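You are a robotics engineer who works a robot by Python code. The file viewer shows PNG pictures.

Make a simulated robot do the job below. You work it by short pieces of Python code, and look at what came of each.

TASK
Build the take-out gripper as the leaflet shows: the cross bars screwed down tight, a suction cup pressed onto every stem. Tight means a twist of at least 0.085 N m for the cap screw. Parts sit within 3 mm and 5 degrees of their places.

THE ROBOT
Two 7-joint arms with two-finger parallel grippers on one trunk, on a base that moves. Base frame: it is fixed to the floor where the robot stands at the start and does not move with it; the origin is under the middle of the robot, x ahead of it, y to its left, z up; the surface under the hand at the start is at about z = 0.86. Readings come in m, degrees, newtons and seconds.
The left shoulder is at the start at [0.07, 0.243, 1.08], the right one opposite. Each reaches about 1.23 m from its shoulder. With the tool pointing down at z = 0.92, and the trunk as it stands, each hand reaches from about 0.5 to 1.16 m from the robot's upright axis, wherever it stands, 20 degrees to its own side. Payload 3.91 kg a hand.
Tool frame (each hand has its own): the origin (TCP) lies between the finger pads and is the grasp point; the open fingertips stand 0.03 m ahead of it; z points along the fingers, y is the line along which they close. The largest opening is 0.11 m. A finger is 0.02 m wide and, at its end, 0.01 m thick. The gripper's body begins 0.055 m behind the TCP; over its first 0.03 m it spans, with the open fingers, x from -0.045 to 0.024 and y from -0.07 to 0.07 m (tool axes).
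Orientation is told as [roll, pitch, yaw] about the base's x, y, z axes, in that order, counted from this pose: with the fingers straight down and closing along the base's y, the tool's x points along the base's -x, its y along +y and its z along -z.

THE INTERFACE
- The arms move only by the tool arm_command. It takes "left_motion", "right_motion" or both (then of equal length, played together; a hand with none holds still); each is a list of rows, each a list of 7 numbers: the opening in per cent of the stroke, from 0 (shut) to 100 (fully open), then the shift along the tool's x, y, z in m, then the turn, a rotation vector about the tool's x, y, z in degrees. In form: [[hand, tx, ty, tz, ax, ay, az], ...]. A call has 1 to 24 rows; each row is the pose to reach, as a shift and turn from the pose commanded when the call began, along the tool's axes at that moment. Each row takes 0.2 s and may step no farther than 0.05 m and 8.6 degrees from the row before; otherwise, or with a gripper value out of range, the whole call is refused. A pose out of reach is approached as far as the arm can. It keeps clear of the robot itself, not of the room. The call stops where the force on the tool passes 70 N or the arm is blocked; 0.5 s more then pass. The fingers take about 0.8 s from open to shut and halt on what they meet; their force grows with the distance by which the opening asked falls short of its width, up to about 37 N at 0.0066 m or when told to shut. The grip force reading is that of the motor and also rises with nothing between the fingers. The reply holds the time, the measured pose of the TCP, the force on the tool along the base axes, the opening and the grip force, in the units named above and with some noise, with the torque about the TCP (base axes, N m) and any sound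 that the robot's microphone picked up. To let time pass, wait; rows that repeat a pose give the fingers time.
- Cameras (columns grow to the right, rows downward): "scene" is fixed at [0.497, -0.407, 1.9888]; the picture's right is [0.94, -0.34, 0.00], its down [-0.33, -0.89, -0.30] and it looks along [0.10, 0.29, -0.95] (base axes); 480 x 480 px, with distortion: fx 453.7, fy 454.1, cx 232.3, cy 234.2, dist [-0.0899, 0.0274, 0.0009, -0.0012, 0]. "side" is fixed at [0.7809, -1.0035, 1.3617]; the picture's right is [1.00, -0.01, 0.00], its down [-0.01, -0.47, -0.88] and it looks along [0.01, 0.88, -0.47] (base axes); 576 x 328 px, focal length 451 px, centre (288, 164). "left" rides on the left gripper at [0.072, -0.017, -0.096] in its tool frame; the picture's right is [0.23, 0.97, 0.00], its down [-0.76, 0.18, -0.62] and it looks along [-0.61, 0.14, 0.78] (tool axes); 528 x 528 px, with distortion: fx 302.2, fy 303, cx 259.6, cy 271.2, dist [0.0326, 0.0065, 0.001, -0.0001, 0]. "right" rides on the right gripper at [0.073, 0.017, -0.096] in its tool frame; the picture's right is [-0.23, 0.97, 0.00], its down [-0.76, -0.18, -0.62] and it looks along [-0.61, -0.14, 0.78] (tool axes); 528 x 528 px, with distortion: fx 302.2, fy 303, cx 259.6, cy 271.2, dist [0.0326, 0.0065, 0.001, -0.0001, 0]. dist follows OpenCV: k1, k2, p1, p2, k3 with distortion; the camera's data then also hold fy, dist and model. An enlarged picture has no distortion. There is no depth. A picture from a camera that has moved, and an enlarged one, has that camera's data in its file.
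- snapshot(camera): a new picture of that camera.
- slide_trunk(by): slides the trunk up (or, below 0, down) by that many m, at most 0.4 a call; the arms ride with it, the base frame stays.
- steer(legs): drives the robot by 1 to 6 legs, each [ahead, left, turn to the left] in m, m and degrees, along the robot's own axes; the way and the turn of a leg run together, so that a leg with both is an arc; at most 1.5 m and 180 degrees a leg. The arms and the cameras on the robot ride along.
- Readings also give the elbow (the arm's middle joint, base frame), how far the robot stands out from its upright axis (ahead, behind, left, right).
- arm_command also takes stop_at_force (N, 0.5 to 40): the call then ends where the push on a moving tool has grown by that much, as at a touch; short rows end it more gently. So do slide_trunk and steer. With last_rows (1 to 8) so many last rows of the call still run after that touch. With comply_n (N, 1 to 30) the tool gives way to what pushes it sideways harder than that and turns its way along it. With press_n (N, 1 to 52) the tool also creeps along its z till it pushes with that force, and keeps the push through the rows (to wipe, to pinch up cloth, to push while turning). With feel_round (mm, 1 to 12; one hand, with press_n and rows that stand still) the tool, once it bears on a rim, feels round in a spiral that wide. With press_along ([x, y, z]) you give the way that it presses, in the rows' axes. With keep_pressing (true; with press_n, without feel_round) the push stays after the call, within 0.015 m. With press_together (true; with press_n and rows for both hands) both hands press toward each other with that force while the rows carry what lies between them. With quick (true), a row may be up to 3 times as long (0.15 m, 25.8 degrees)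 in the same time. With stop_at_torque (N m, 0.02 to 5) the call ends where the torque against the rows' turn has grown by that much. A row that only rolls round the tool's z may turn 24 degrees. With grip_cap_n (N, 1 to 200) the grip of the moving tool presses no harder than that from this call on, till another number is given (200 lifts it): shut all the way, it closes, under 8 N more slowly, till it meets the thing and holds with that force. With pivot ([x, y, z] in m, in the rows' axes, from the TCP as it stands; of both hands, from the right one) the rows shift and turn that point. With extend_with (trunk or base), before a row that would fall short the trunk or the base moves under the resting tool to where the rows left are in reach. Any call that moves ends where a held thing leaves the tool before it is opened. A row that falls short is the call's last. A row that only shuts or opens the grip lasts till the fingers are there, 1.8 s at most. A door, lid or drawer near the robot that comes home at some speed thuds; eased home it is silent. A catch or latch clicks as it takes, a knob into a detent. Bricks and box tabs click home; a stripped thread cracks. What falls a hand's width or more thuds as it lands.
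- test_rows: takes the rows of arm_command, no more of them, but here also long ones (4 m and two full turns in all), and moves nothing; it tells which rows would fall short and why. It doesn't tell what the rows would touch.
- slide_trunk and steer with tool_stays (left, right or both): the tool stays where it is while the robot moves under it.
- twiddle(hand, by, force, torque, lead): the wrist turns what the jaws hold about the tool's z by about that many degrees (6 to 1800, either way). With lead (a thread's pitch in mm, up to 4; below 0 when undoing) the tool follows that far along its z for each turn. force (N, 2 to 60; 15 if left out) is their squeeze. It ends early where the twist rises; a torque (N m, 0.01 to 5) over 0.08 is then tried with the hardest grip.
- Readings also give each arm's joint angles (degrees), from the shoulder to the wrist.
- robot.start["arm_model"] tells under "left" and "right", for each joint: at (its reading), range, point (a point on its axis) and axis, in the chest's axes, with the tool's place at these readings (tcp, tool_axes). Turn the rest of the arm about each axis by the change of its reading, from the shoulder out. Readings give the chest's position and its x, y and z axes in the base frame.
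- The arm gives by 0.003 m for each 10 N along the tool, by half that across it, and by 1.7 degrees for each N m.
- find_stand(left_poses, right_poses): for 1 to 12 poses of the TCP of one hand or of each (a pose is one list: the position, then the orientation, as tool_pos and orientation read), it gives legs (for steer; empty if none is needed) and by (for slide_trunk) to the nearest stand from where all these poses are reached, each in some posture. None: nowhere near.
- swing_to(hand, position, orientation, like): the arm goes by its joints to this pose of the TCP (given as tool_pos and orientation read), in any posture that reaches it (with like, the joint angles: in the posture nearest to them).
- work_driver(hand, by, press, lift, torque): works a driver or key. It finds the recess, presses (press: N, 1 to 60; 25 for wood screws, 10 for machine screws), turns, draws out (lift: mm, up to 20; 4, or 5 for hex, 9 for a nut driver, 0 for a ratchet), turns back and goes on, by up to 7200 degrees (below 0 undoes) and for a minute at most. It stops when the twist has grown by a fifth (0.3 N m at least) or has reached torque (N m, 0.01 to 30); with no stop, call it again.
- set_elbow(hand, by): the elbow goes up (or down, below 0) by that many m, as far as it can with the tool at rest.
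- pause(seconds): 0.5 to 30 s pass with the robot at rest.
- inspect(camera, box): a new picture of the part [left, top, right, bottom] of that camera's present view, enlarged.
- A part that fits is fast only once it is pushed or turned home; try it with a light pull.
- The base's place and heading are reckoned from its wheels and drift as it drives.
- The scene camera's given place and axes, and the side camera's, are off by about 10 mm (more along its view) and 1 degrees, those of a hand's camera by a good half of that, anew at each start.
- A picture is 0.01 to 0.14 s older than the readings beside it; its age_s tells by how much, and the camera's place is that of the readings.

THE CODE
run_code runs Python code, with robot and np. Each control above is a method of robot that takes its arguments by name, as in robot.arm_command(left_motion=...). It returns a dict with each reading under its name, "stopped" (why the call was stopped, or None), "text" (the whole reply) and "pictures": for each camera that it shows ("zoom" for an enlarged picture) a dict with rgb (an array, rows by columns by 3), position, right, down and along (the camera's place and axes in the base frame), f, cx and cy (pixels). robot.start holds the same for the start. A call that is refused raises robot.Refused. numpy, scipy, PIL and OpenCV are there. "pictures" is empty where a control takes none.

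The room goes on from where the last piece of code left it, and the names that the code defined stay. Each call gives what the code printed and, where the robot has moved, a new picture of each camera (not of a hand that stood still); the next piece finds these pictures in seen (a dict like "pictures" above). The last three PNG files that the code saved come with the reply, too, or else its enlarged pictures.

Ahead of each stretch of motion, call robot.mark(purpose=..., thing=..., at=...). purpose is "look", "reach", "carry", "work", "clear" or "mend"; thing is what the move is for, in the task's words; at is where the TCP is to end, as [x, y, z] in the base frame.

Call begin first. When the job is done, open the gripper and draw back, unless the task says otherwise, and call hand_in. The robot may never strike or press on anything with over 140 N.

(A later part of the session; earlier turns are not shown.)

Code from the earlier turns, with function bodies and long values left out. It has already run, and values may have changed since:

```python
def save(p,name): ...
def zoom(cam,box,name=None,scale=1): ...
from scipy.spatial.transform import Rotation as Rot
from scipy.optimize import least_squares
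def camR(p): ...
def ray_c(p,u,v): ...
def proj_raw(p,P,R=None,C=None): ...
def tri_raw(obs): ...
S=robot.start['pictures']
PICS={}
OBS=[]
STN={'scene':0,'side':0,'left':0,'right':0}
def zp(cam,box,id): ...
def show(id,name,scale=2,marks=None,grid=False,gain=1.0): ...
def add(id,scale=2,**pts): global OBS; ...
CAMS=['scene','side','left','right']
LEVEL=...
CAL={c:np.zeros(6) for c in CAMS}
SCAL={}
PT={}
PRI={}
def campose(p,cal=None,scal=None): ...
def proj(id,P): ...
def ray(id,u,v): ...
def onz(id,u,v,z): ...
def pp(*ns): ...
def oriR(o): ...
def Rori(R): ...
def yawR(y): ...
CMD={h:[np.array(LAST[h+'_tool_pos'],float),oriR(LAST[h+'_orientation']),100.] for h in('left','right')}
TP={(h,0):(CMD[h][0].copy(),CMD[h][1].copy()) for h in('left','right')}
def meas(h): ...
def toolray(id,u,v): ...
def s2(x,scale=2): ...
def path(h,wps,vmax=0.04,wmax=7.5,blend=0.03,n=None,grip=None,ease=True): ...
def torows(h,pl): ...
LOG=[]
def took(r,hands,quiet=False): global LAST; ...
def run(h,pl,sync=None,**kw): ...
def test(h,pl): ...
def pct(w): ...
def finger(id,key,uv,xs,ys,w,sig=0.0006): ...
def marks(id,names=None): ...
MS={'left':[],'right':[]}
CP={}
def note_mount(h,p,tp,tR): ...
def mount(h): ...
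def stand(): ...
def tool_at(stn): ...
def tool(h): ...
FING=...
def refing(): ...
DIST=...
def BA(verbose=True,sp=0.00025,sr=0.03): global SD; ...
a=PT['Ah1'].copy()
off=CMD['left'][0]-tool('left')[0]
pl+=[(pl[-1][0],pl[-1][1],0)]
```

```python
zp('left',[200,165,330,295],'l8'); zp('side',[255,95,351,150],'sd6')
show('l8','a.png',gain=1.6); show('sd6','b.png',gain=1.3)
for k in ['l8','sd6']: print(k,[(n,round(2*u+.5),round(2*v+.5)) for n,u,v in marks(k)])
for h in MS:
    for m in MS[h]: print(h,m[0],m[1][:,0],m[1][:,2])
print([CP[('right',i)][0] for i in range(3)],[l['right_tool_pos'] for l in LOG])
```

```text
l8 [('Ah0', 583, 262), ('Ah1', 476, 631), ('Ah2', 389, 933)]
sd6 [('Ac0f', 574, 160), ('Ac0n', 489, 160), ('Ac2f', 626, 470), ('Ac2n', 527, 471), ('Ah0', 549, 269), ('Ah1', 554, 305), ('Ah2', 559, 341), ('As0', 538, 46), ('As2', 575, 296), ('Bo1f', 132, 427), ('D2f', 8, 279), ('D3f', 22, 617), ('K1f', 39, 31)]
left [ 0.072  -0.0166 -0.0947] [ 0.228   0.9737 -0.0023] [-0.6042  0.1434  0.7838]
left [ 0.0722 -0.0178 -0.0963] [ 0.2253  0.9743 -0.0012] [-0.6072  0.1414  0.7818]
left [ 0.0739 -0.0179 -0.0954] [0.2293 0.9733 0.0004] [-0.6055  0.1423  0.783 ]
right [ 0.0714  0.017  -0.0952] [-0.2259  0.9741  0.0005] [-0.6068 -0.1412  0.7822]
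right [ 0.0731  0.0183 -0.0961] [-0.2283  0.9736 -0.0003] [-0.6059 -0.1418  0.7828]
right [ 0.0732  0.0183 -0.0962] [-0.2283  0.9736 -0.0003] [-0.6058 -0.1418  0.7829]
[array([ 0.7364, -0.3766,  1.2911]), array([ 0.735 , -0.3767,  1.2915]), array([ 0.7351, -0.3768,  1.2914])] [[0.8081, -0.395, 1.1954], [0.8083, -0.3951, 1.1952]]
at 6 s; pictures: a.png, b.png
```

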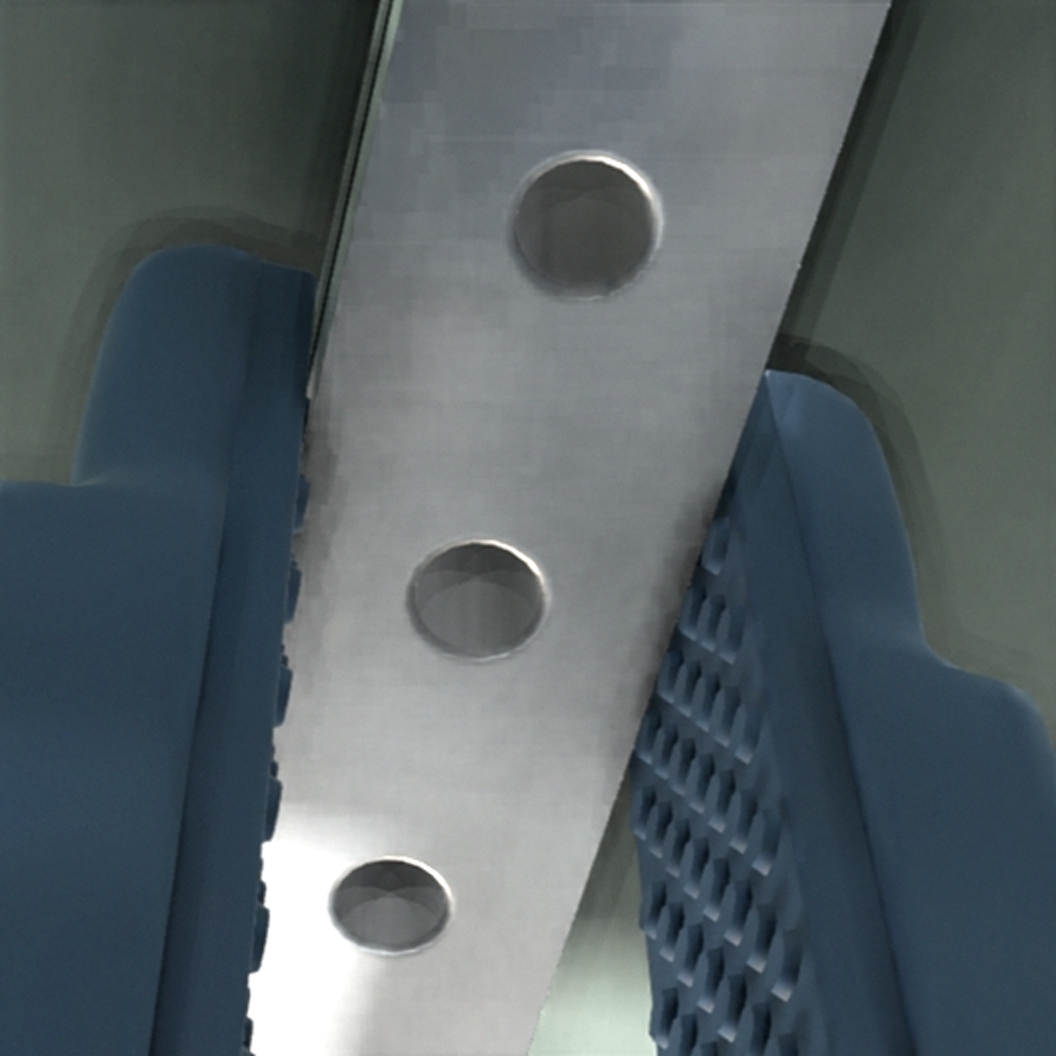

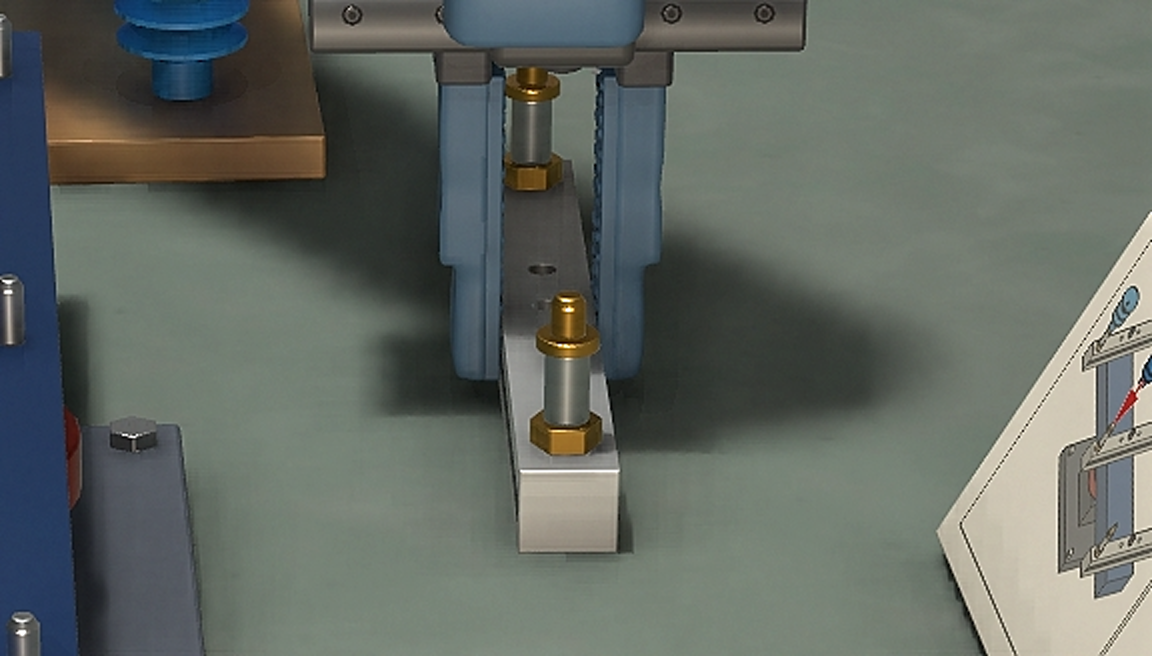

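```python
MP={'left':np.array([0.0725,-0.0175,-0.0957]),'right':np.array([0.0725,0.0175,-0.0957])}
MR={h:mount(h)[1] for h in MP}
RD={(h,0):(np.array(robot.start[h+'_tool_pos']),oriR(robot.start[h+'_orientation'])) for h in MP}
for i,l in enumerate(LOG):
    for h in MP: RD[(h,i+1)]=(np.array(l[h+'_tool_pos']),oriR(l[h+'_orientation']))
def stand():
    for h in MS:
        p=robot.snapshot(camera=h)['pictures'][h]; note_mount(h,p,*meas(h)); CP[(h,STN[h])]=(np.array(p['position']),camR(p)); RD[(h,STN[h])]=meas(h); TP[(h,STN[h])]=tool_at((h,STN[h]))
def tool_at(stn):
    h=stn[0]; C,Rc=CP[stn]; R=Rc@MR[h].T; p=C-R@MP[h]; p2,R2=RD[stn]
    return (p+p2)/2,Rot.from_matrix([R,R2]).mean().as_matrix()
def fixpic(p):
    if p['cam'] in MP:
        h=p['cam']; tp,R=tool_at(p['stn']); p['position']=tp+R@MP[h]; p['_R']=R@MR[h]
def zp(cam,box,id):
    z=robot.inspect(camera=cam,box=[int(round(b)) for b in box])['pictures']['zoom']
    z=dict(z); z['cam']=cam; z['stn']=(cam,STN[cam]); fixpic(z); PICS[id]=z; return z
for p in PICS.values(): fixpic(p)
for s in CP: TP[s]=tool_at(s)
def tray(id,uv):
    "ray in tool frame (independent of the station)"
    p=PICS[id]; h=p['cam']; c=CAL[h]; R=MR[h]@Rot.from_rotvec(c[3:]).as_matrix(); C=MP[h]+MR[h]@c[:3]
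    d=R@ray_c(p,*s2(uv)); return C,d/np.linalg.norm(d)
def tonz(id,uv,z): C,d=tray(id,uv); return C+d*(z-C[2])/d[2]
def tony(id,uv,y): C,d=tray(id,uv); return C+d*(y-C[1])/d[1]
def tproj(id,P):
    p=PICS[id]; h=p['cam']; c=CAL[h]; R=MR[h]@Rot.from_rotvec(c[3:]).as_matrix(); C=MP[h]+MR[h]@c[:3]
    return 2*proj_raw(p,P,R,C)+.5
def tool_true(stn):
    "tool pose implied by the fitted camera pose of that station"
    h=stn[0]; tp,R=tool_at(stn); c=CAL[h]; s=SCAL.get(stn,np.zeros(6)); Rc=R@MR[h]; C=tp+R@MP[h]+Rc@(c+s)[:3]; Rc=Rc@Rot.from_rotvec((c+s)[3:]).as_matrix()
    Rt=Rc@(MR[h]@Rot.from_rotvec(c[3:]).as_matrix()).T; return C-Rt@(MP[h]+MR[h]@c[:3]),Rt
# finger corners as tool-frame constraints with their own exact station
def refing():
    global OBS
    OBS=[o for o in OBS if o[1][0]!='F']
    for n in [n for n in PRI if n[0]=='F']: PRI.pop(n); PT.pop(n,None)
    for id,key,uv,xs,ys,w in FING:
        q=dict(PICS[id]); h=q['cam']; q['stn']=None; q['position']=MP[h].copy(); q['_R']=MR[h].copy(); PICS['T'+id]=q
        n='F%s_%s'%(id,key); PRI[n]=(np.array([xs*0.0097,ys*(w/2+0.0005),0.0297]),[0.0003,0.0003,0.0004]); add('T'+id,**{n:uv})
_BA=BA
import re
src=None
def BA2(verbose=True):
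    for k,p in PICS.items():
        if k.startswith('T'): p['stn']=('T',0)
    return _BA(verbose,sp=0.0005,sr=0.07)
refing()
LEVEL['barG']=[]
robot.mark(purpose='carry',thing='cross bar onto the left dowels of the beam',at=[0.6902,0.1841,0.964])
H=PT['H1']
pl=path('left',[([0.838,0.168,0.985],-85,0.05),([H[0]+0.01,H[1],1.005],0,0.02),([H[0]+0.0005,H[1],0.983],3.5)],vmax=0.035,wmax=7)
print(len(pl)); r=run('left',pl); stand()
```

```text
17
t 10.2 stopped None
left pos [0.69, 0.1851, 0.9825] ori [0.2, 0.3, 3.3] F [0.5, 0.5, -1.3] T [-0.03, 0.0, -0.02] w 0.0213 gf 36.8 q [94.6, 49.0, -84.2, 115.3, 96.5, -97.0, 70.2]
   cmd [0.6907 0.1841 0.983 ] [0.  0.  3.5] meas-cmd mm [-0.7  1.  -0.5]
   | left joints allow a turn about the tool's z of: [240.0, -100.0]
at 10 s; pictures: scene, left, side
```

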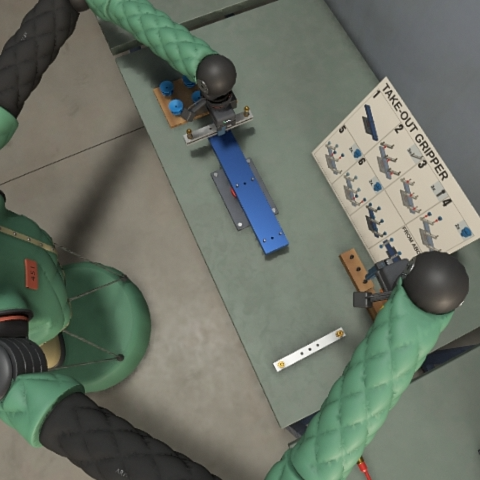

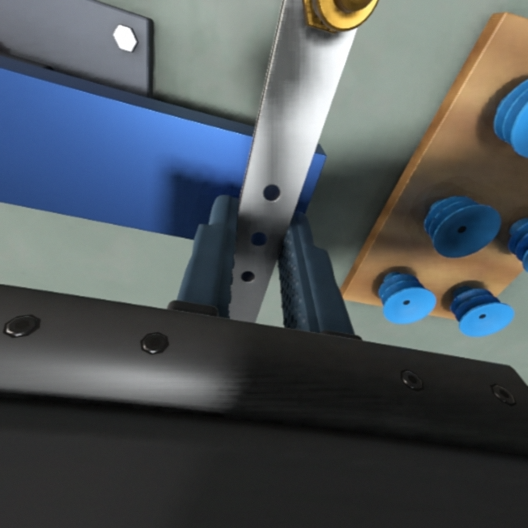

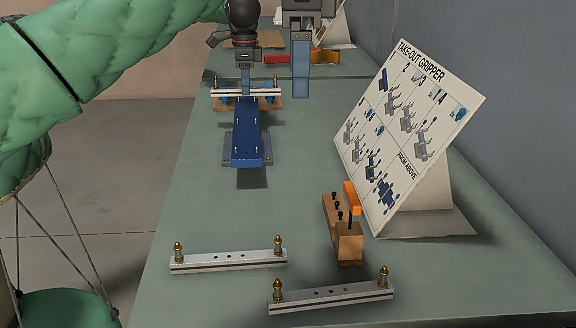

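```python
zp('scene',[178,85,258,165],'sc7'); zp('side',[200,66,296,121],'sd7'); zp('left',[215,130,365,290],'l9')
show('sc7','a.png',gain=1.3); show('sd7','b.png',gain=1.3); show('l9','c.png',gain=1.4)
def pm(*ks):
    for k in ks: print(k,[(n,round(2*u+.5),round(2*v+.5)) for n,u,v in marks(k)])
pm('sc7','sd7','l9')
```

```text
sc7 [('Ac0n', 928, 246), ('Bo1f', 838, 912), ('D1f', 585, 519), ('D1n', 405, 591), ('H1', 498, 586), ('K1f', 572, 430), ('K1n', 317, 533), ('U1f', 521, 51), ('U1m', 253, 154)]
sd7 [('Ac0n', 1145, 506), ('D1f', 653, 364), ('D1n', 461, 367), ('D2f', 664, 624), ('D2n', 448, 629), ('H1', 561, 422), ('K1f', 695, 377), ('K1n', 426, 383), ('U1f', 836, 324), ('U1m', 565, 329), ('U1n', 292, 335), ('U2f', 825, 239), ('U2m', 565, 244), ('U2n', 303, 249)]
l9 [('D1f', 230, 791), ('D1n', 362, 275), ('H1', 291, 478), ('K1f', 526, 853), ('K1n', 774, 174)]
at 10 s; pictures: a.png, b.png, c.png
```

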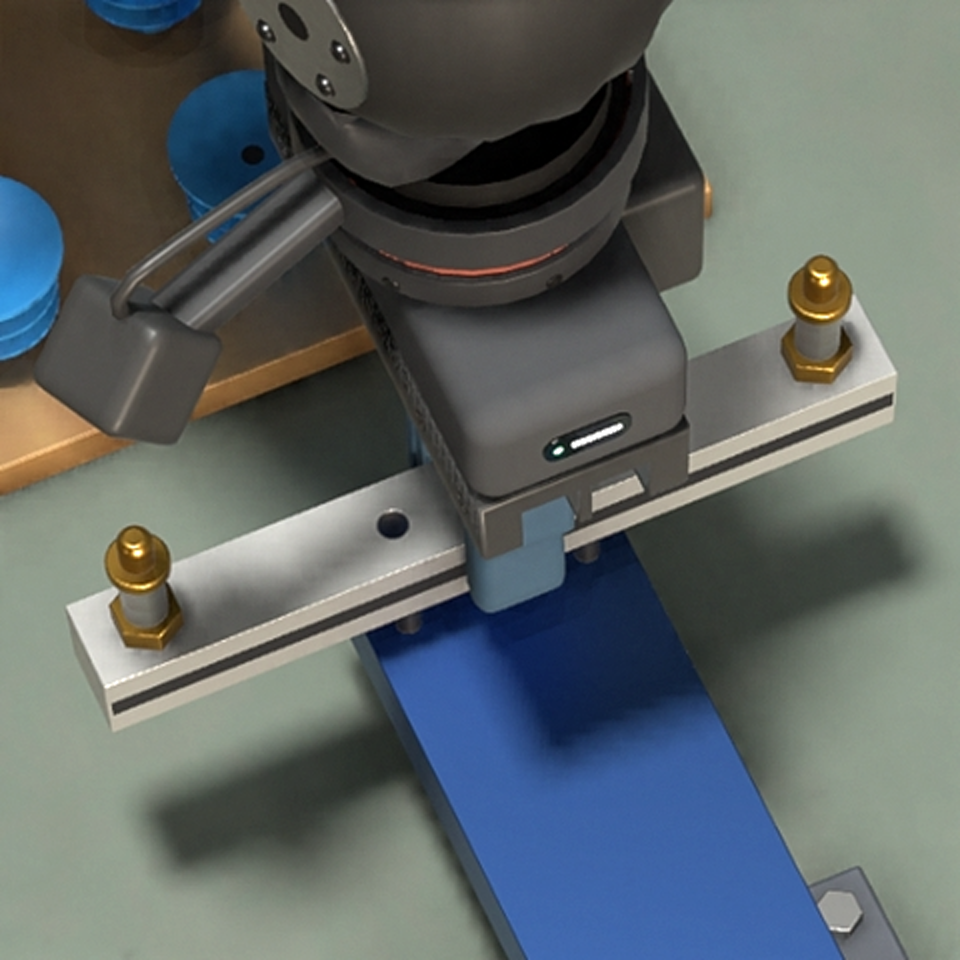

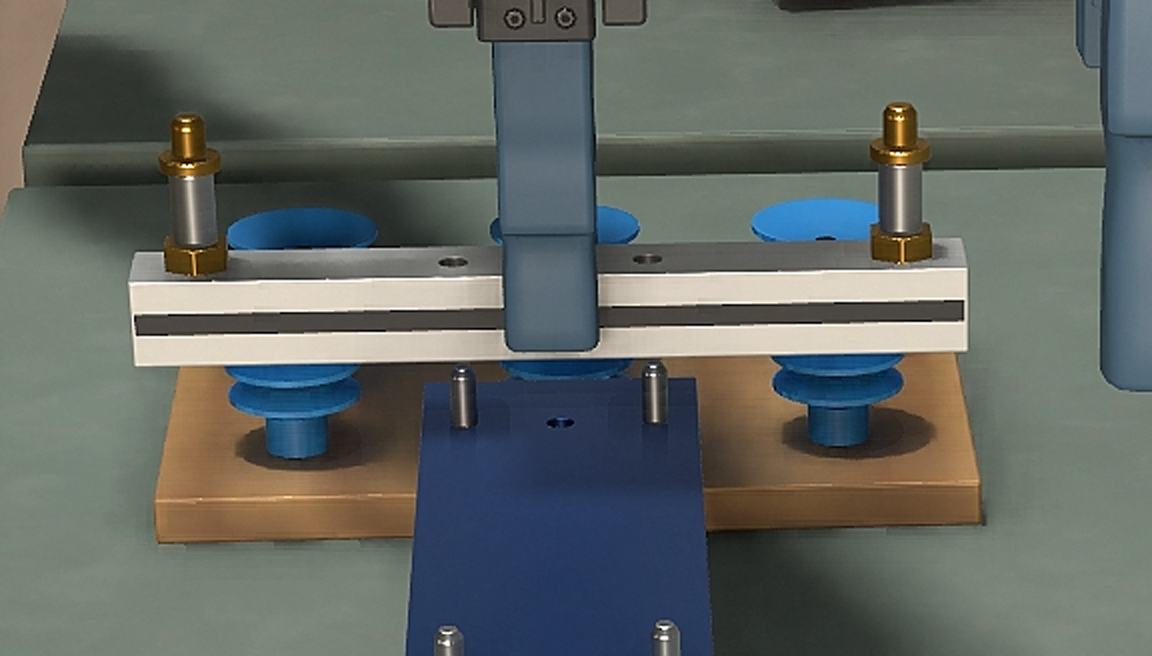

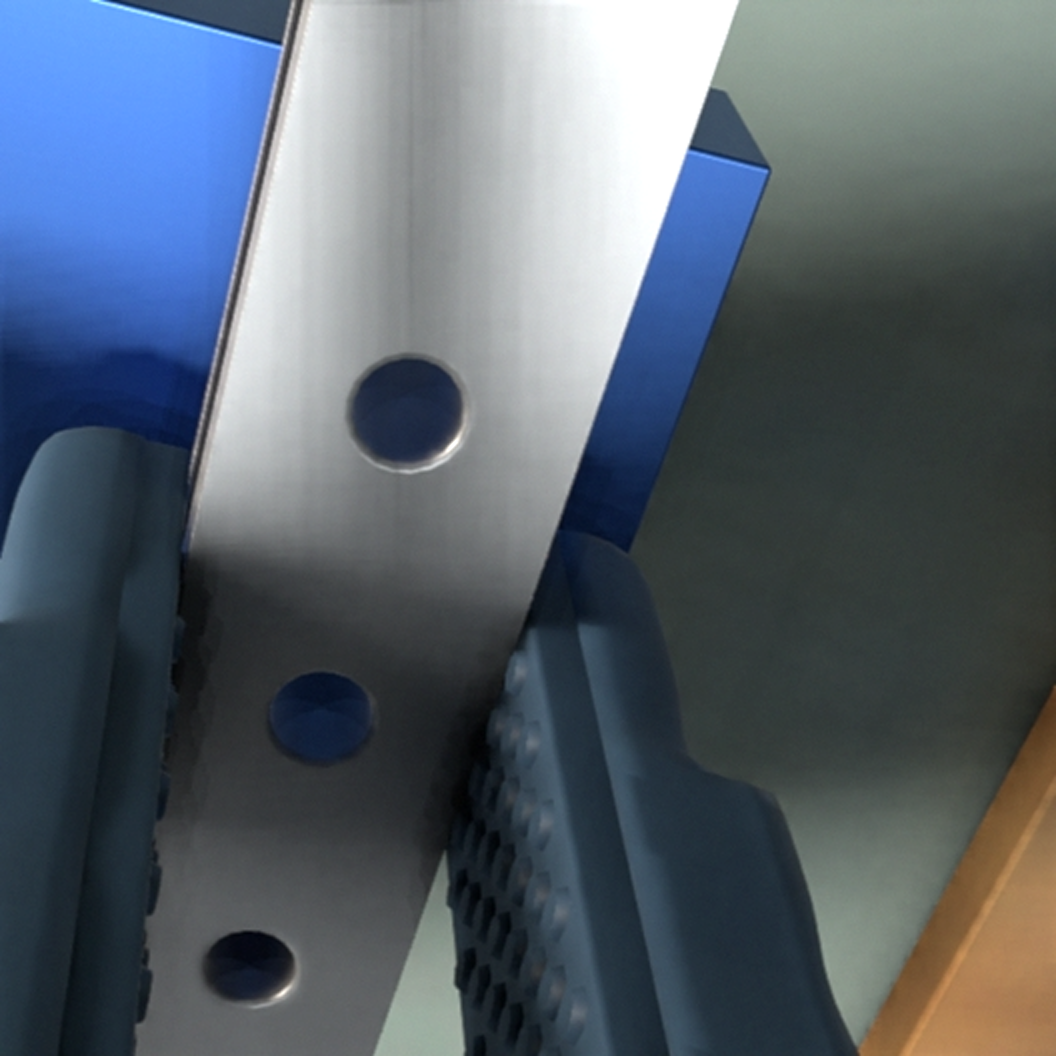

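```python
zp('left',[85,0,175,90],'l10'); zp('left',[365,190,525,350],'l11')
show('l10','a.png',gain=1.0); show('l11','b.png',gain=1.2)
pm('l10','l11')
```

```text
l10 [('Bo1n', 477, 462)]
l11 [('U1f', 299, 746), ('U1m', 657, 266), ('U2f', 785, 833)]
at 10 s; pictures: a.png, b.png
```

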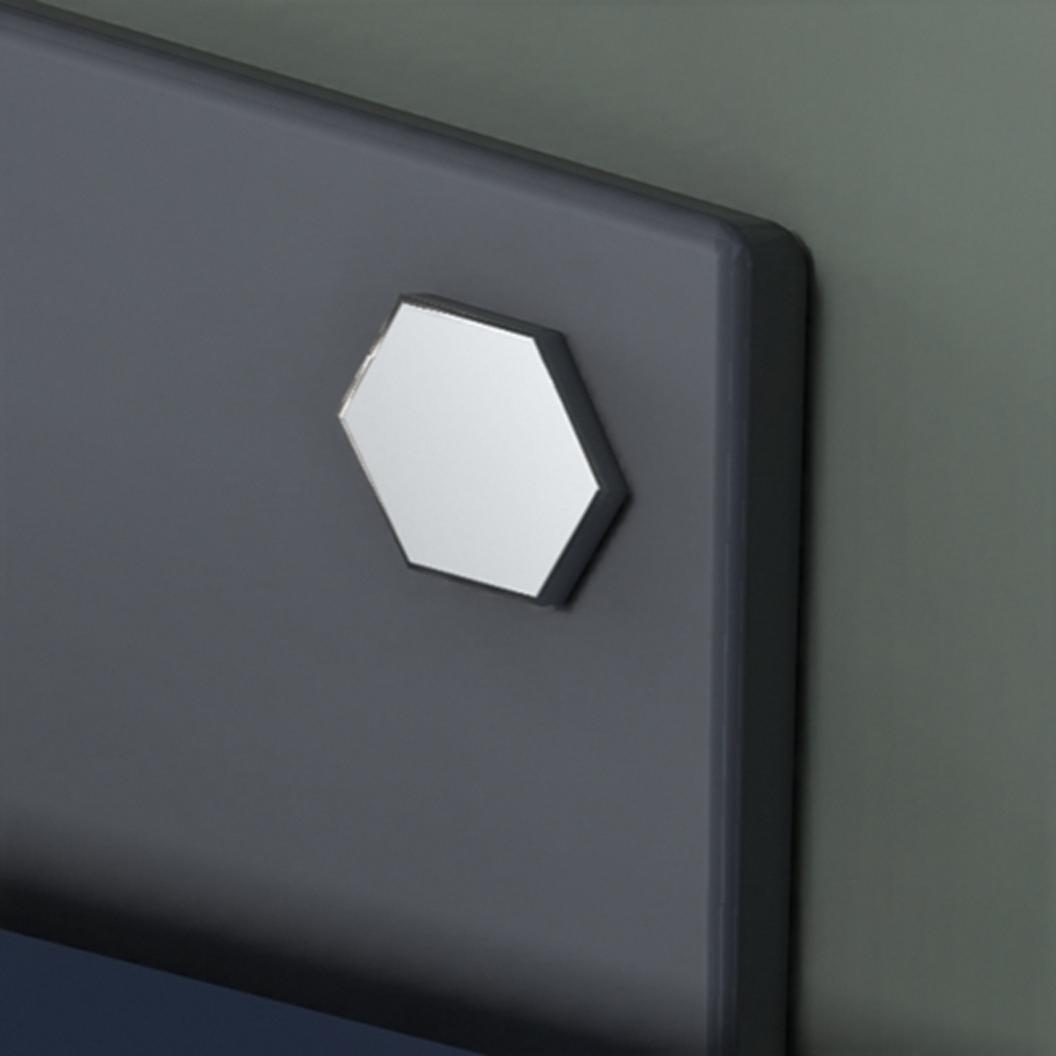

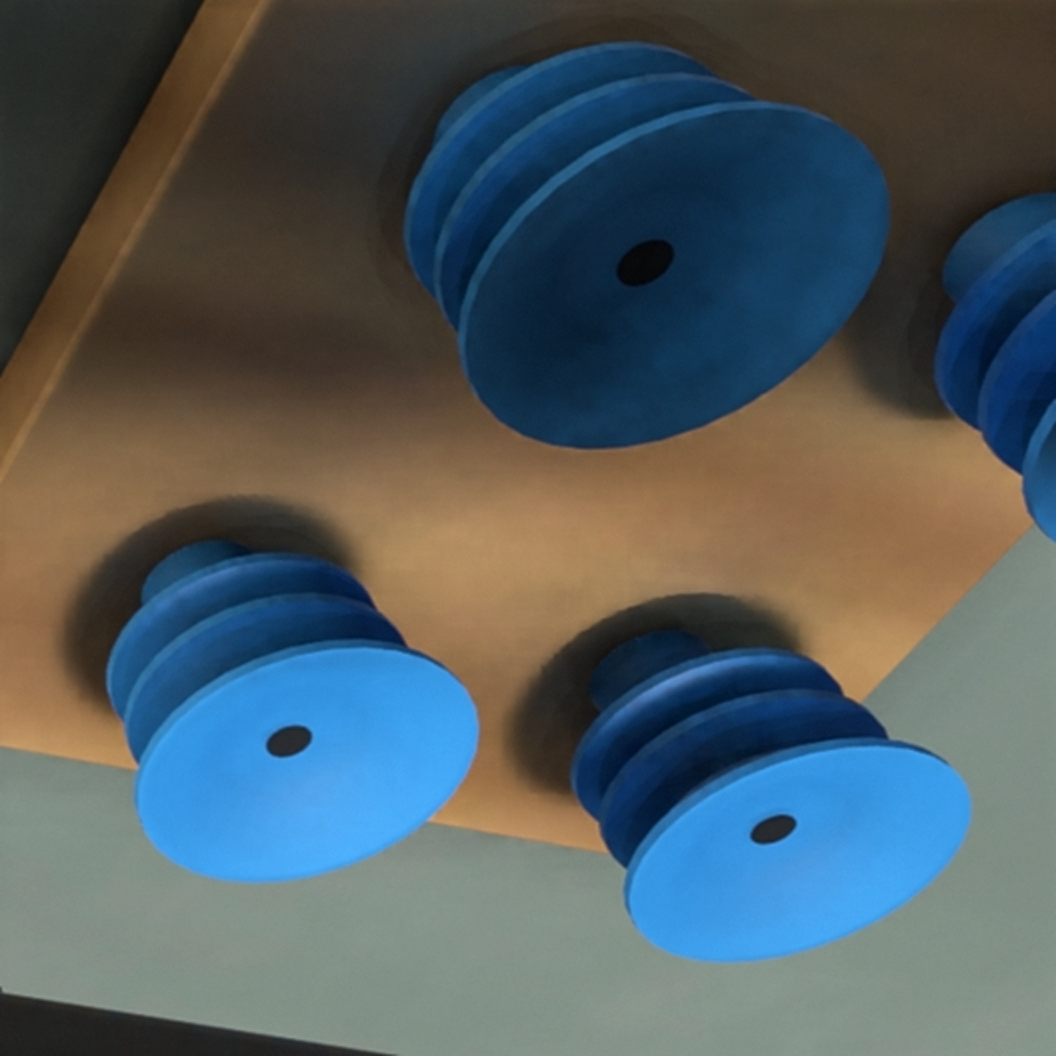

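```python
SRC='''
def BA(verbose=True,sp=0.0005,sr=0.07):
    global SD
    names=sorted({o[1] for o in OBS})
    cnt={n:len({PICS[o[0]]['stn'] for o in OBS if o[1]==n}) for n in names}
    lev={n:g for g,l in LEVEL.items() for n in l}
    dn={a for d in DIST for a in d[:2]}|{a for m in MID for a in m}
    names=[n for n in names if cnt[n]>=2 or n in lev or n in PRI or (n in dn and n in PT)]
    obs=[o for o in OBS if o[1] in names]
    stns=sorted({PICS[o[0]]['stn'] for o in obs if PICS[o[0]]['cam'] in('left','right') and o[0][0]!='T'})
    for n in names:
        if n not in PT:
            oo=[o for o in obs if o[1]==n]
            if n in PRI: PT[n]=np.array(PRI[n][0],float)
            elif cnt[n]>=2: PT[n]=tri([(o[0],o[2],o[3]) for o in oo])
            else:
                o=oo[0]; zz=[PT[m][2] for m in LEVEL[lev[n]] if m in PT]; PT[n]=onz(o[0],o[2],o[3],np.mean(zz) if zz else 0.95)
    groups=[g for g in LEVEL if any(n in names for n in LEVEL[g])]
    x0=np.concatenate([CAL[c] for c in CAMS]+[SCAL.get(s,np.zeros(6)) for s in stns]+[PT[n] for n in names]+[[np.mean([PT[n][2] for n in LEVEL[g] if n in names]) for g in groups]])
    ni={n:i for i,n in enumerate(names)}; o1=24; o2=24+6*len(stns); o3=o2+3*len(names)
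    byp={}
    for o in obs: byp.setdefault(o[0],[]).append(o)
    byp={k:(np.array([ni[o[1]] for o in v]),np.array([[o[2],o[3]] for o in v]),v) for k,v in byp.items()}
    pn=[n for n in PRI if n in ni]; pi=np.array([ni[n] for n in pn]); px=np.array([PRI[n][0] for n in pn]); ps=np.array([PRI[n][1] for n in pn])
    gi_=np.array([(ni[n],gi) for gi,g in enumerate(groups) for n in LEVEL[g] if n in ni])
    di=[(ni[a],ni[b],d) for a,b,d in DIST if a in ni and b in ni]; da=np.array([d[0] for d in di]); db=np.array([d[1] for d in di]); dl=np.array([d[2] for d in di])
    mi=np.array([[ni[a] for a in m] for m in MID if all(a in ni for a in m)])
    sc_=np.array([.007,.007,.012,.012,.012,.012]*2+[.004,.004,.006,.008,.008,.008]*2)
    cache={}; si={s:i for i,s in enumerate(stns)}
    def f(x,det=False):
        P=x[o2:o3].reshape(-1,3); res=[]; dd=[]
        for id,(ii,uv,v) in byp.items():
            p=PICS[id]; ci=CAMS.index(p['cam'])
            sc=x[o1+6*si[p['stn']]:][:6] if p['stn'] in si else np.zeros(6)
            key=(x[6*ci:6*ci+6]+sc).tobytes()+P[ii].tobytes()
            if det or cache.get(id,(None,))[0]!=key:
                R,C=campose(p,x[6*ci:6*ci+6],sc); q=(P[ii]-C)@R
                e=q[:,:2]*(p['f']/q[:,2:])+[p['cx'],p['cy']]-uv
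                sig=np.sqrt(0.6**2+(0.00008*p['f']/q[:,2])**2)[:,None]
                cache[id]=(key,(e/sig).ravel())
                if det: dd+=[(o[0],o[1],np.round(ee,1),np.abs(ee/s).max()) for o,ee,s in zip(v,e,sig)]
            res.append(cache[id][1])
        if det: return dd
        res.append(x[:24]/sc_)
        res.append((x[o1:o2].reshape(-1,6)/np.array([sp]*3+[np.radians(sr)]*3)).ravel())
        res.append((P[gi_[:,0],2]-x[o3+gi_[:,1]])/0.00015)
        res.append(((P[pi]-px)/ps).ravel())
        res.append((np.linalg.norm(P[da]-P[db],axis=1)-dl)/0.0001)
        if len(mi): res.append(((P[mi[:,0]]+P[mi[:,2]])/2-P[mi[:,1]]).ravel()/0.00007)
        return np.concatenate(res)
    sol=least_squares(f,x0,loss='soft_l1',f_scale=2,x_scale=1e-3,max_nfev=12); x=sol.x
    for ci,c in enumerate(CAMS): CAL[c]=x[6*ci:6*ci+6]
    for i,s in enumerate(stns): SCAL[s]=x[o1+6*i:o1+6*i+6]
    for n in names: PT[n]=x[o2+3*ni[n]:o2+3*ni[n]+3]
    cov=np.linalg.pinv(sol.jac.T@sol.jac,hermitian=True); sd=np.sqrt(np.diag(cov))
    SD={n:sd[o2+3*ni[n]:o2+3*ni[n]+3] for n in names}
    if verbose:
        print('cost',round(sol.cost,1),'nres',len(sol.fun),'npar',len(x))
        for ci,c in enumerate(CAMS): print(c,np.round(CAL[c][:3]*1000,1),np.round(np.degrees(CAL[c][3:]),2),'sd',np.round(sd[6*ci:6*ci+3]*1000,1),np.round(np.degrees(sd[6*ci+3:6*ci+6]),2))
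        print('big',[d[:3] for d in f(x,True) if d[3]>2.2])
        print({g:float(round(x[o3+i],4)) for i,g in enumerate(groups)})
'''
exec(SRC)
def tri(oo):
    A=np.zeros((3,3));b=np.zeros(3)
    for id,u,v in oo:
        C,d=ray(id,u,v); M=np.eye(3)-np.outer(d,d); A+=M; b+=M@C
    return np.linalg.solve(A,b)
for k,p in PICS.items():
    if k[0]=='T': p['stn']=('T',0)
MID=[('Ah0','Ah1','Ah2'),('Bh0','Bh1','Bh2'),('Ch0','Ch1','Ch2'),('H1','H2','H3'),('ah0','ah1','ah2')]
DIST+=[('ah0','ah2',.044),('as0','as2',.16)]
add('sc7',ac0l=(67,606),ac0r=(108,686),ac2l=(854,294),ac2r=(896,375),as0=(133,536),as2=(821,266),ah0=(393,524))
add('sd7',ac0l=(134,253),ac0r=(129,282),ac2l=(962,237),ac2r=(967,267),as0=(186,118),as2=(899,106),ah0=(453,262),ah2=(648,258.5))
add('l9',ah0=(409,413),ah1=(322,719),ah2=(250,969),K1n=(770,168))
add('l10',Bo1n=(470,450)); add('l11',U1m=(645,262),U1f=(289,741),U2f=(773.5,829))
PT['ah1']=onz('l9',*s2((322,719)),0.967)
BA(); pp('ah0','ah1','ah2','as0','as2','ac0l','ac0r','ac2l','ac2r','H1','D1n','D1f','H3')
def yawof(a,b): d=b-a; return np.degrees(np.arctan2(d[1],d[0]))
print('yaw bar',yawof(PT['as0'],PT['as2']),yawof(PT['ac0r'],PT['ac2r']),'beam',yawof(PT['H3'],PT['H1'])-90)
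tp,tR=tool_true(('left',STN['left'])); print(tp,Rori(tR),tR.T@(PT['ah1']-tp))
```

```text
cost 45.6 nres 547 npar 293
scene [ 3.   1.1 -6.8] [0.03 0.32 0.74] sd [1.5 1.4 0.8] [0.07 0.07 0.07]
side [0.8 3.1 7.8] [ 0.27  0.41 -0.19] sd [1.5 0.6 0.8] [0.02 0.07 0.05]
left [-1.5  4.1  0.4] [ 0.24  0.99 -0.16] sd [0.3 0.3 0.4] [0.09 0.09 0.08]
right [7.2 2.2 3.9] [ 0.    0.51 -0.52] sd [0.4 0.4 0.4] [0.15 0.14 0.09]
big []
{'beam': 0.9284, 'dow': 0.9423, 'bolt': 0.8743, 'bar': 0.8784, 'stem': 0.9134, 'cup': 0.9013, 'scr': 0.8951, 'W': 0.8799}
ah0 [0.6679 0.1847 0.9667] [0.4 0.4 0.5]
ah1 [0.6899 0.1861 0.9666] [0.4 0.4 0.5]
ah2 [0.7118 0.1874 0.9666] [0.4 0.4 0.5]
as0 [0.6099 0.1818 1.0011] [0.4 0.6 0.6]
as2 [0.7696 0.1913 1.0012] [0.4 0.5 0.6]
ac0l [0.5946 0.1912 0.9666] [0.4 0.6 0.6]
ac0r [0.5964 0.1693 0.967 ] [0.4 0.6 0.6]
ac2l [0.7836 0.2031 0.9666] [0.5 0.6 0.6]
ac2r [0.7846 0.1805 0.9668] [0.4 0.6 0.6]
H1 [0.6908 0.1837 0.9285] [0.4 0.4 0.5]
D1n [0.6687 0.1823 0.9423] [0.4 0.4 0.5]
D1f [0.7126 0.1851 0.9423] [0.4 0.4 0.5]
H3 [ 0.7105 -0.1357  0.9284] [0.5 0.4 0.5]
yaw bar 3.3852292361337173 3.3996101531951024 beam 3.529261432321391
[0.6896 0.186  0.9822] [0.1545 0.2445 3.4312] [-0.0003 -0.      0.0155]
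at 10 s; pictures: none, as the robot has not moved
```

```python
def rel(h,d,dyaw=0,droll=0,dpitch=0):
    return (CMD[h][0]+np.array(d),Rot.from_euler('xyz',[droll,dpitch,dyaw],degrees=True).as_matrix()@CMD[h][1])
def steps(h,lst,g=None):
    "list of (delta xyz, dyaw) from the commanded pose"
    return [(*rel(h,*((s,) if len(s)==3 and np.isscalar(s[0]) else s)),CMD[h][2] if g is None else g) for s in lst]
d=PT['H1']-PT['ah1']; dx,dy=d[0],d[1]
pl=steps('left',[([dx*.7,dy*.7,-0.0005],.1,-.1),([dx,dy,-0.0015],.13,-.15)]+[([dx,dy,-z],.13,-.15) for z in(0.003,0.006,0.010,0.014,0.017,0.019,0.020)])
r=run('left',pl,stop_at_force=8); stand()
zp('side',[200,70,296,125],'sd8'); show('sd8','a.png',gain=1.3)
```

```text
t 12.2 stopped None
left pos [0.6926, 0.1827, 0.9647] ori [0.3, 0.3, 3.3] F [-1.5, 1.6, -1.4] T [0.03, 0.02, 0.03] w 0.0213 gf 36.6 q [94.8, 48.8, -85.9, 115.3, 95.9, -95.6, 70.2]
   cmd [0.6917 0.1818 0.963 ] [-0.15  0.01  3.63] meas-cmd mm [0.9 0.9 1.7]
   | left joints allow a turn about the tool's z of: [240.0, -100.0]
at 12 s; pictures: scene, left, side, a.png
```

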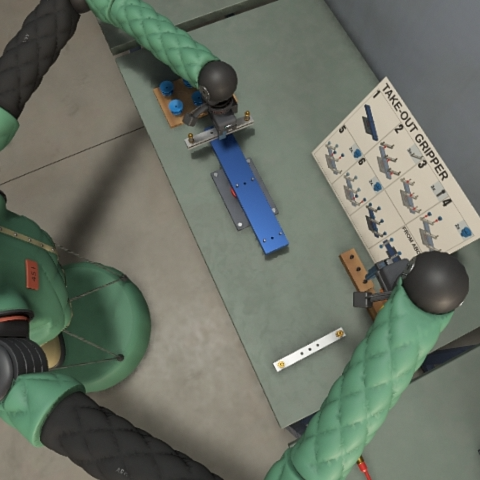

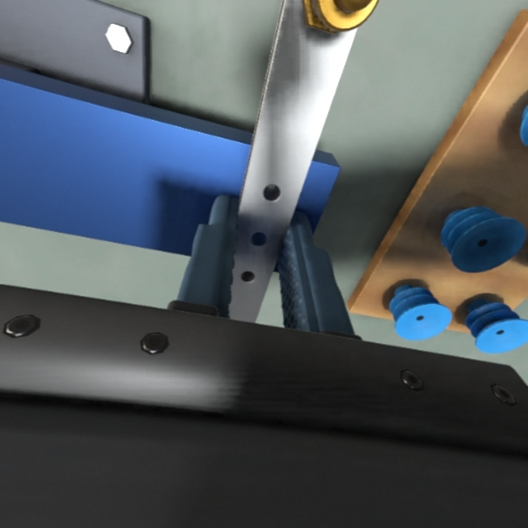

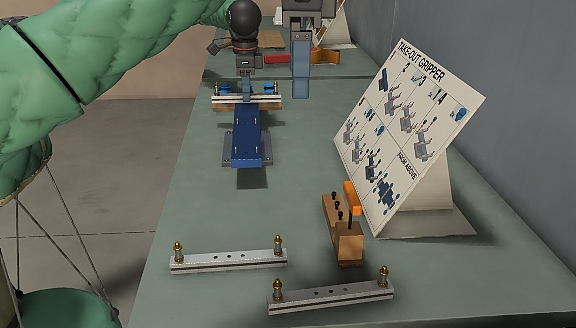

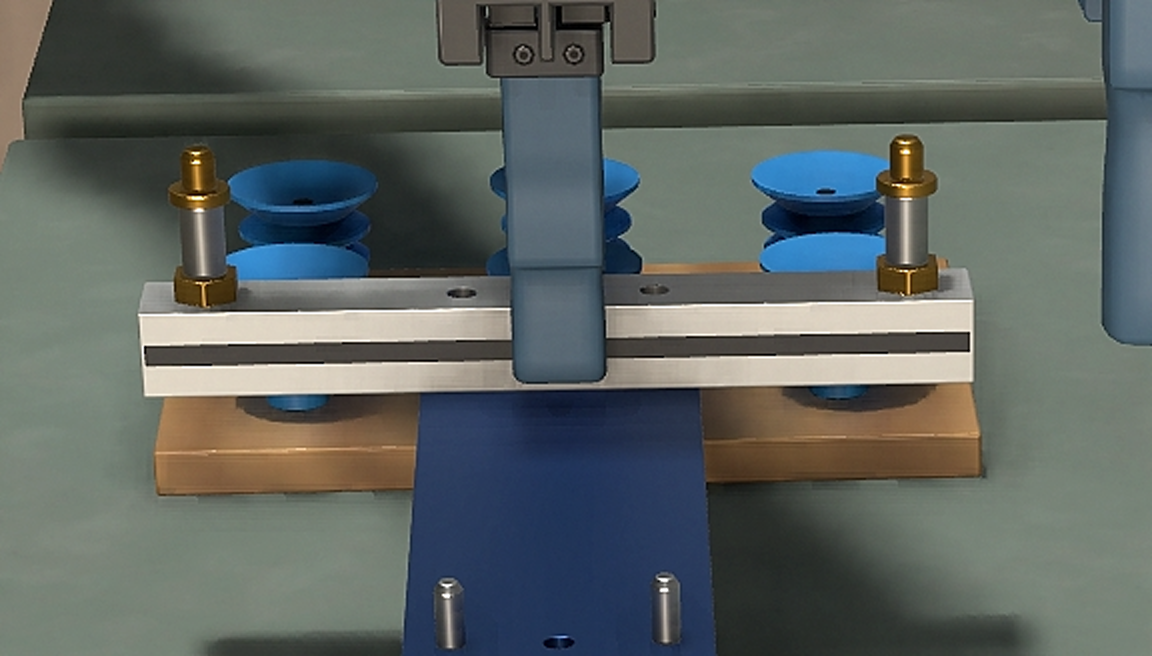

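```python
def ony(id,uv,y): C,d=ray(id,*s2(uv)); return C+d*(y-C[1])/d[1]
print(ony('sd8',(138,313),0.1693-0.0024),ony('sd8',(973,299),0.1805-0.0024),ony('sd8',(145,397),0.1693-0.0024),ony('sd8',(974,382),0.1805-0.0024))
```

```text
[0.5972 0.1669 0.9492] [0.7862 0.1781 0.9487] [0.5973 0.1669 0.9292] [0.7865 0.1781 0.9287]
at 12 s; pictures: none, as the robot has not moved
```

```python
robot.mark(purpose='clear',thing='cross bar on the left dowels',at=[0.69,0.42,1.03])
pl=steps('left',[[0,0,-0.001]])+steps('left',[[0,0,-0.001]],g=pct(0.036))
save_cmd=[x.copy() if hasattr(x,'copy') else x for x in CMD['left']]
def chain(h,pl,*a,**k):
    keep=CMD[h]; CMD[h]=[pl[-1][0],pl[-1][1],pl[-1][2]]
    try: out=pl+path(h,*a,**k)
    finally: CMD[h]=keep
    return out
c=CMD['left'][0]
pl=chain('left',pl,[([c[0],c[1],1.035],None,0.03),([0.69,0.42,1.03],3.5)],grip=(pct(0.052),0.3,0.9))
r=run('left',pl); stand()
```

```text
t 16.0 stopped None
left pos [0.6894, 0.4206, 1.0281] ori [0.0, 0.2, 3.5] F [-0.1, -0.1, 0.3] T [0.0, 0.0, -0.01] w 0.052 gf 0.0 q [98.7, 68.1, -83.4, 111.0, 98.1, -102.2, 47.4]
   cmd [0.69 0.42 1.03] [0.  0.  3.5] meas-cmd mm [-0.6  0.6 -1.9]
   | left joints allow a turn about the tool's z of: [220.0, -120.0]
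at 16 s; pictures: scene, left, side
```

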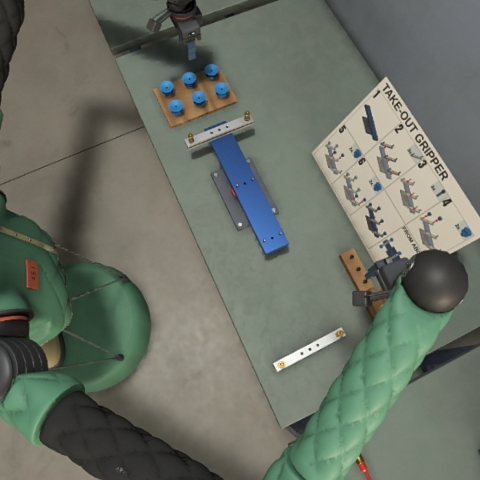

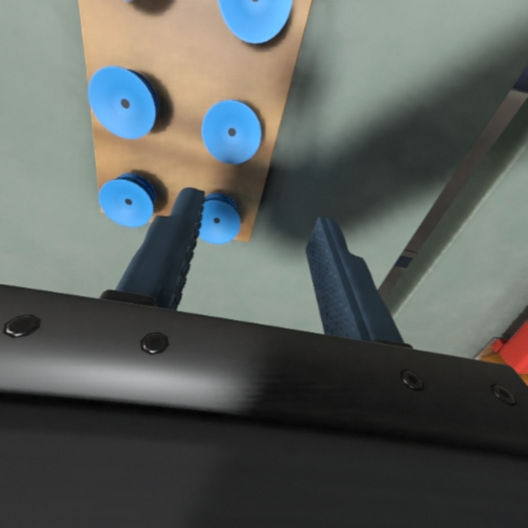

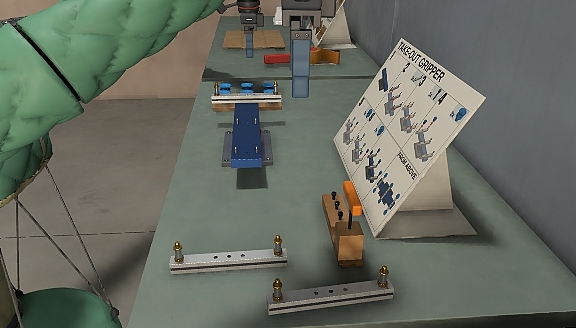

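```python
pp('Kh','Bh1','Ch1','Bs0','Bs2','Cs0','Cs2','S1','S2','S3')
print('handle -y end top',tri([('sd3',*s2((748,372))),('rk',*s2((150,690)))]))
print('handle +y end top',tri([('sd3',*s2((634,60))),('rk',*s2((850,535)))]))
print('end bottom',ony('sd3',(740,474),-0.432),ony('sd3',(686,420),-0.432),ony('sd3',(802,420),-0.432))
print('rail',ony('sd6',(310,50),0.167),ony('sd6',(805,48),0.167))
zp('scene',[178,88,258,168],'sc8'); zp('left',[80,60,280,260],'l12'); zp('side',[255,0,351,55],'sd9')
show('sc8','a.png',gain=1.2); show('l12','b.png'); show('sd9','c.png',gain=1.3); pm('l12')
```

```text
Kh [ 0.897  -0.39    0.9138] [0.8 0.5 0.6]
Bh1 [ 0.6987 -0.4153  0.8784] [0.8 0.5 0.5]
Ch1 [ 0.857  -0.4967  0.8784] [0.9 0.5 0.5]
Bs0 [ 0.6189 -0.4228  0.9135] [0.8 0.5 0.5]
Bs2 [ 0.7782 -0.4074  0.9135] [0.7 0.4 0.5]
Cs0 [ 0.7779 -0.5095  0.9135] [0.9 0.5 0.5]
Cs2 [ 0.9357 -0.4834  0.9135] [0.8 0.6 0.5]
S1 [ 0.8877 -0.2452  0.8951] [0.6 0.5 0.5]
S2 [ 0.8898 -0.2801  0.8951] [0.6 0.5 0.5]
S3 [ 0.8921 -0.315   0.8951] [0.7 0.5 0.5]
handle -y end top [ 0.8983 -0.4278  0.9806]
handle +y end top [ 0.8945 -0.352   0.9829]
end bottom [ 0.8982 -0.432   0.9683] [ 0.8907 -0.432   0.9765] [ 0.9054 -0.432   0.9764]
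rail [0.7846 0.167  0.9409] [0.8975 0.167  0.9413]
l12 [('U1f', 247, 740), ('U1m', 236, 227), ('U2f', 715, 837), ('U2m', 797, 370)]
at 16 s; pictures: a.png, b.png, c.png
```

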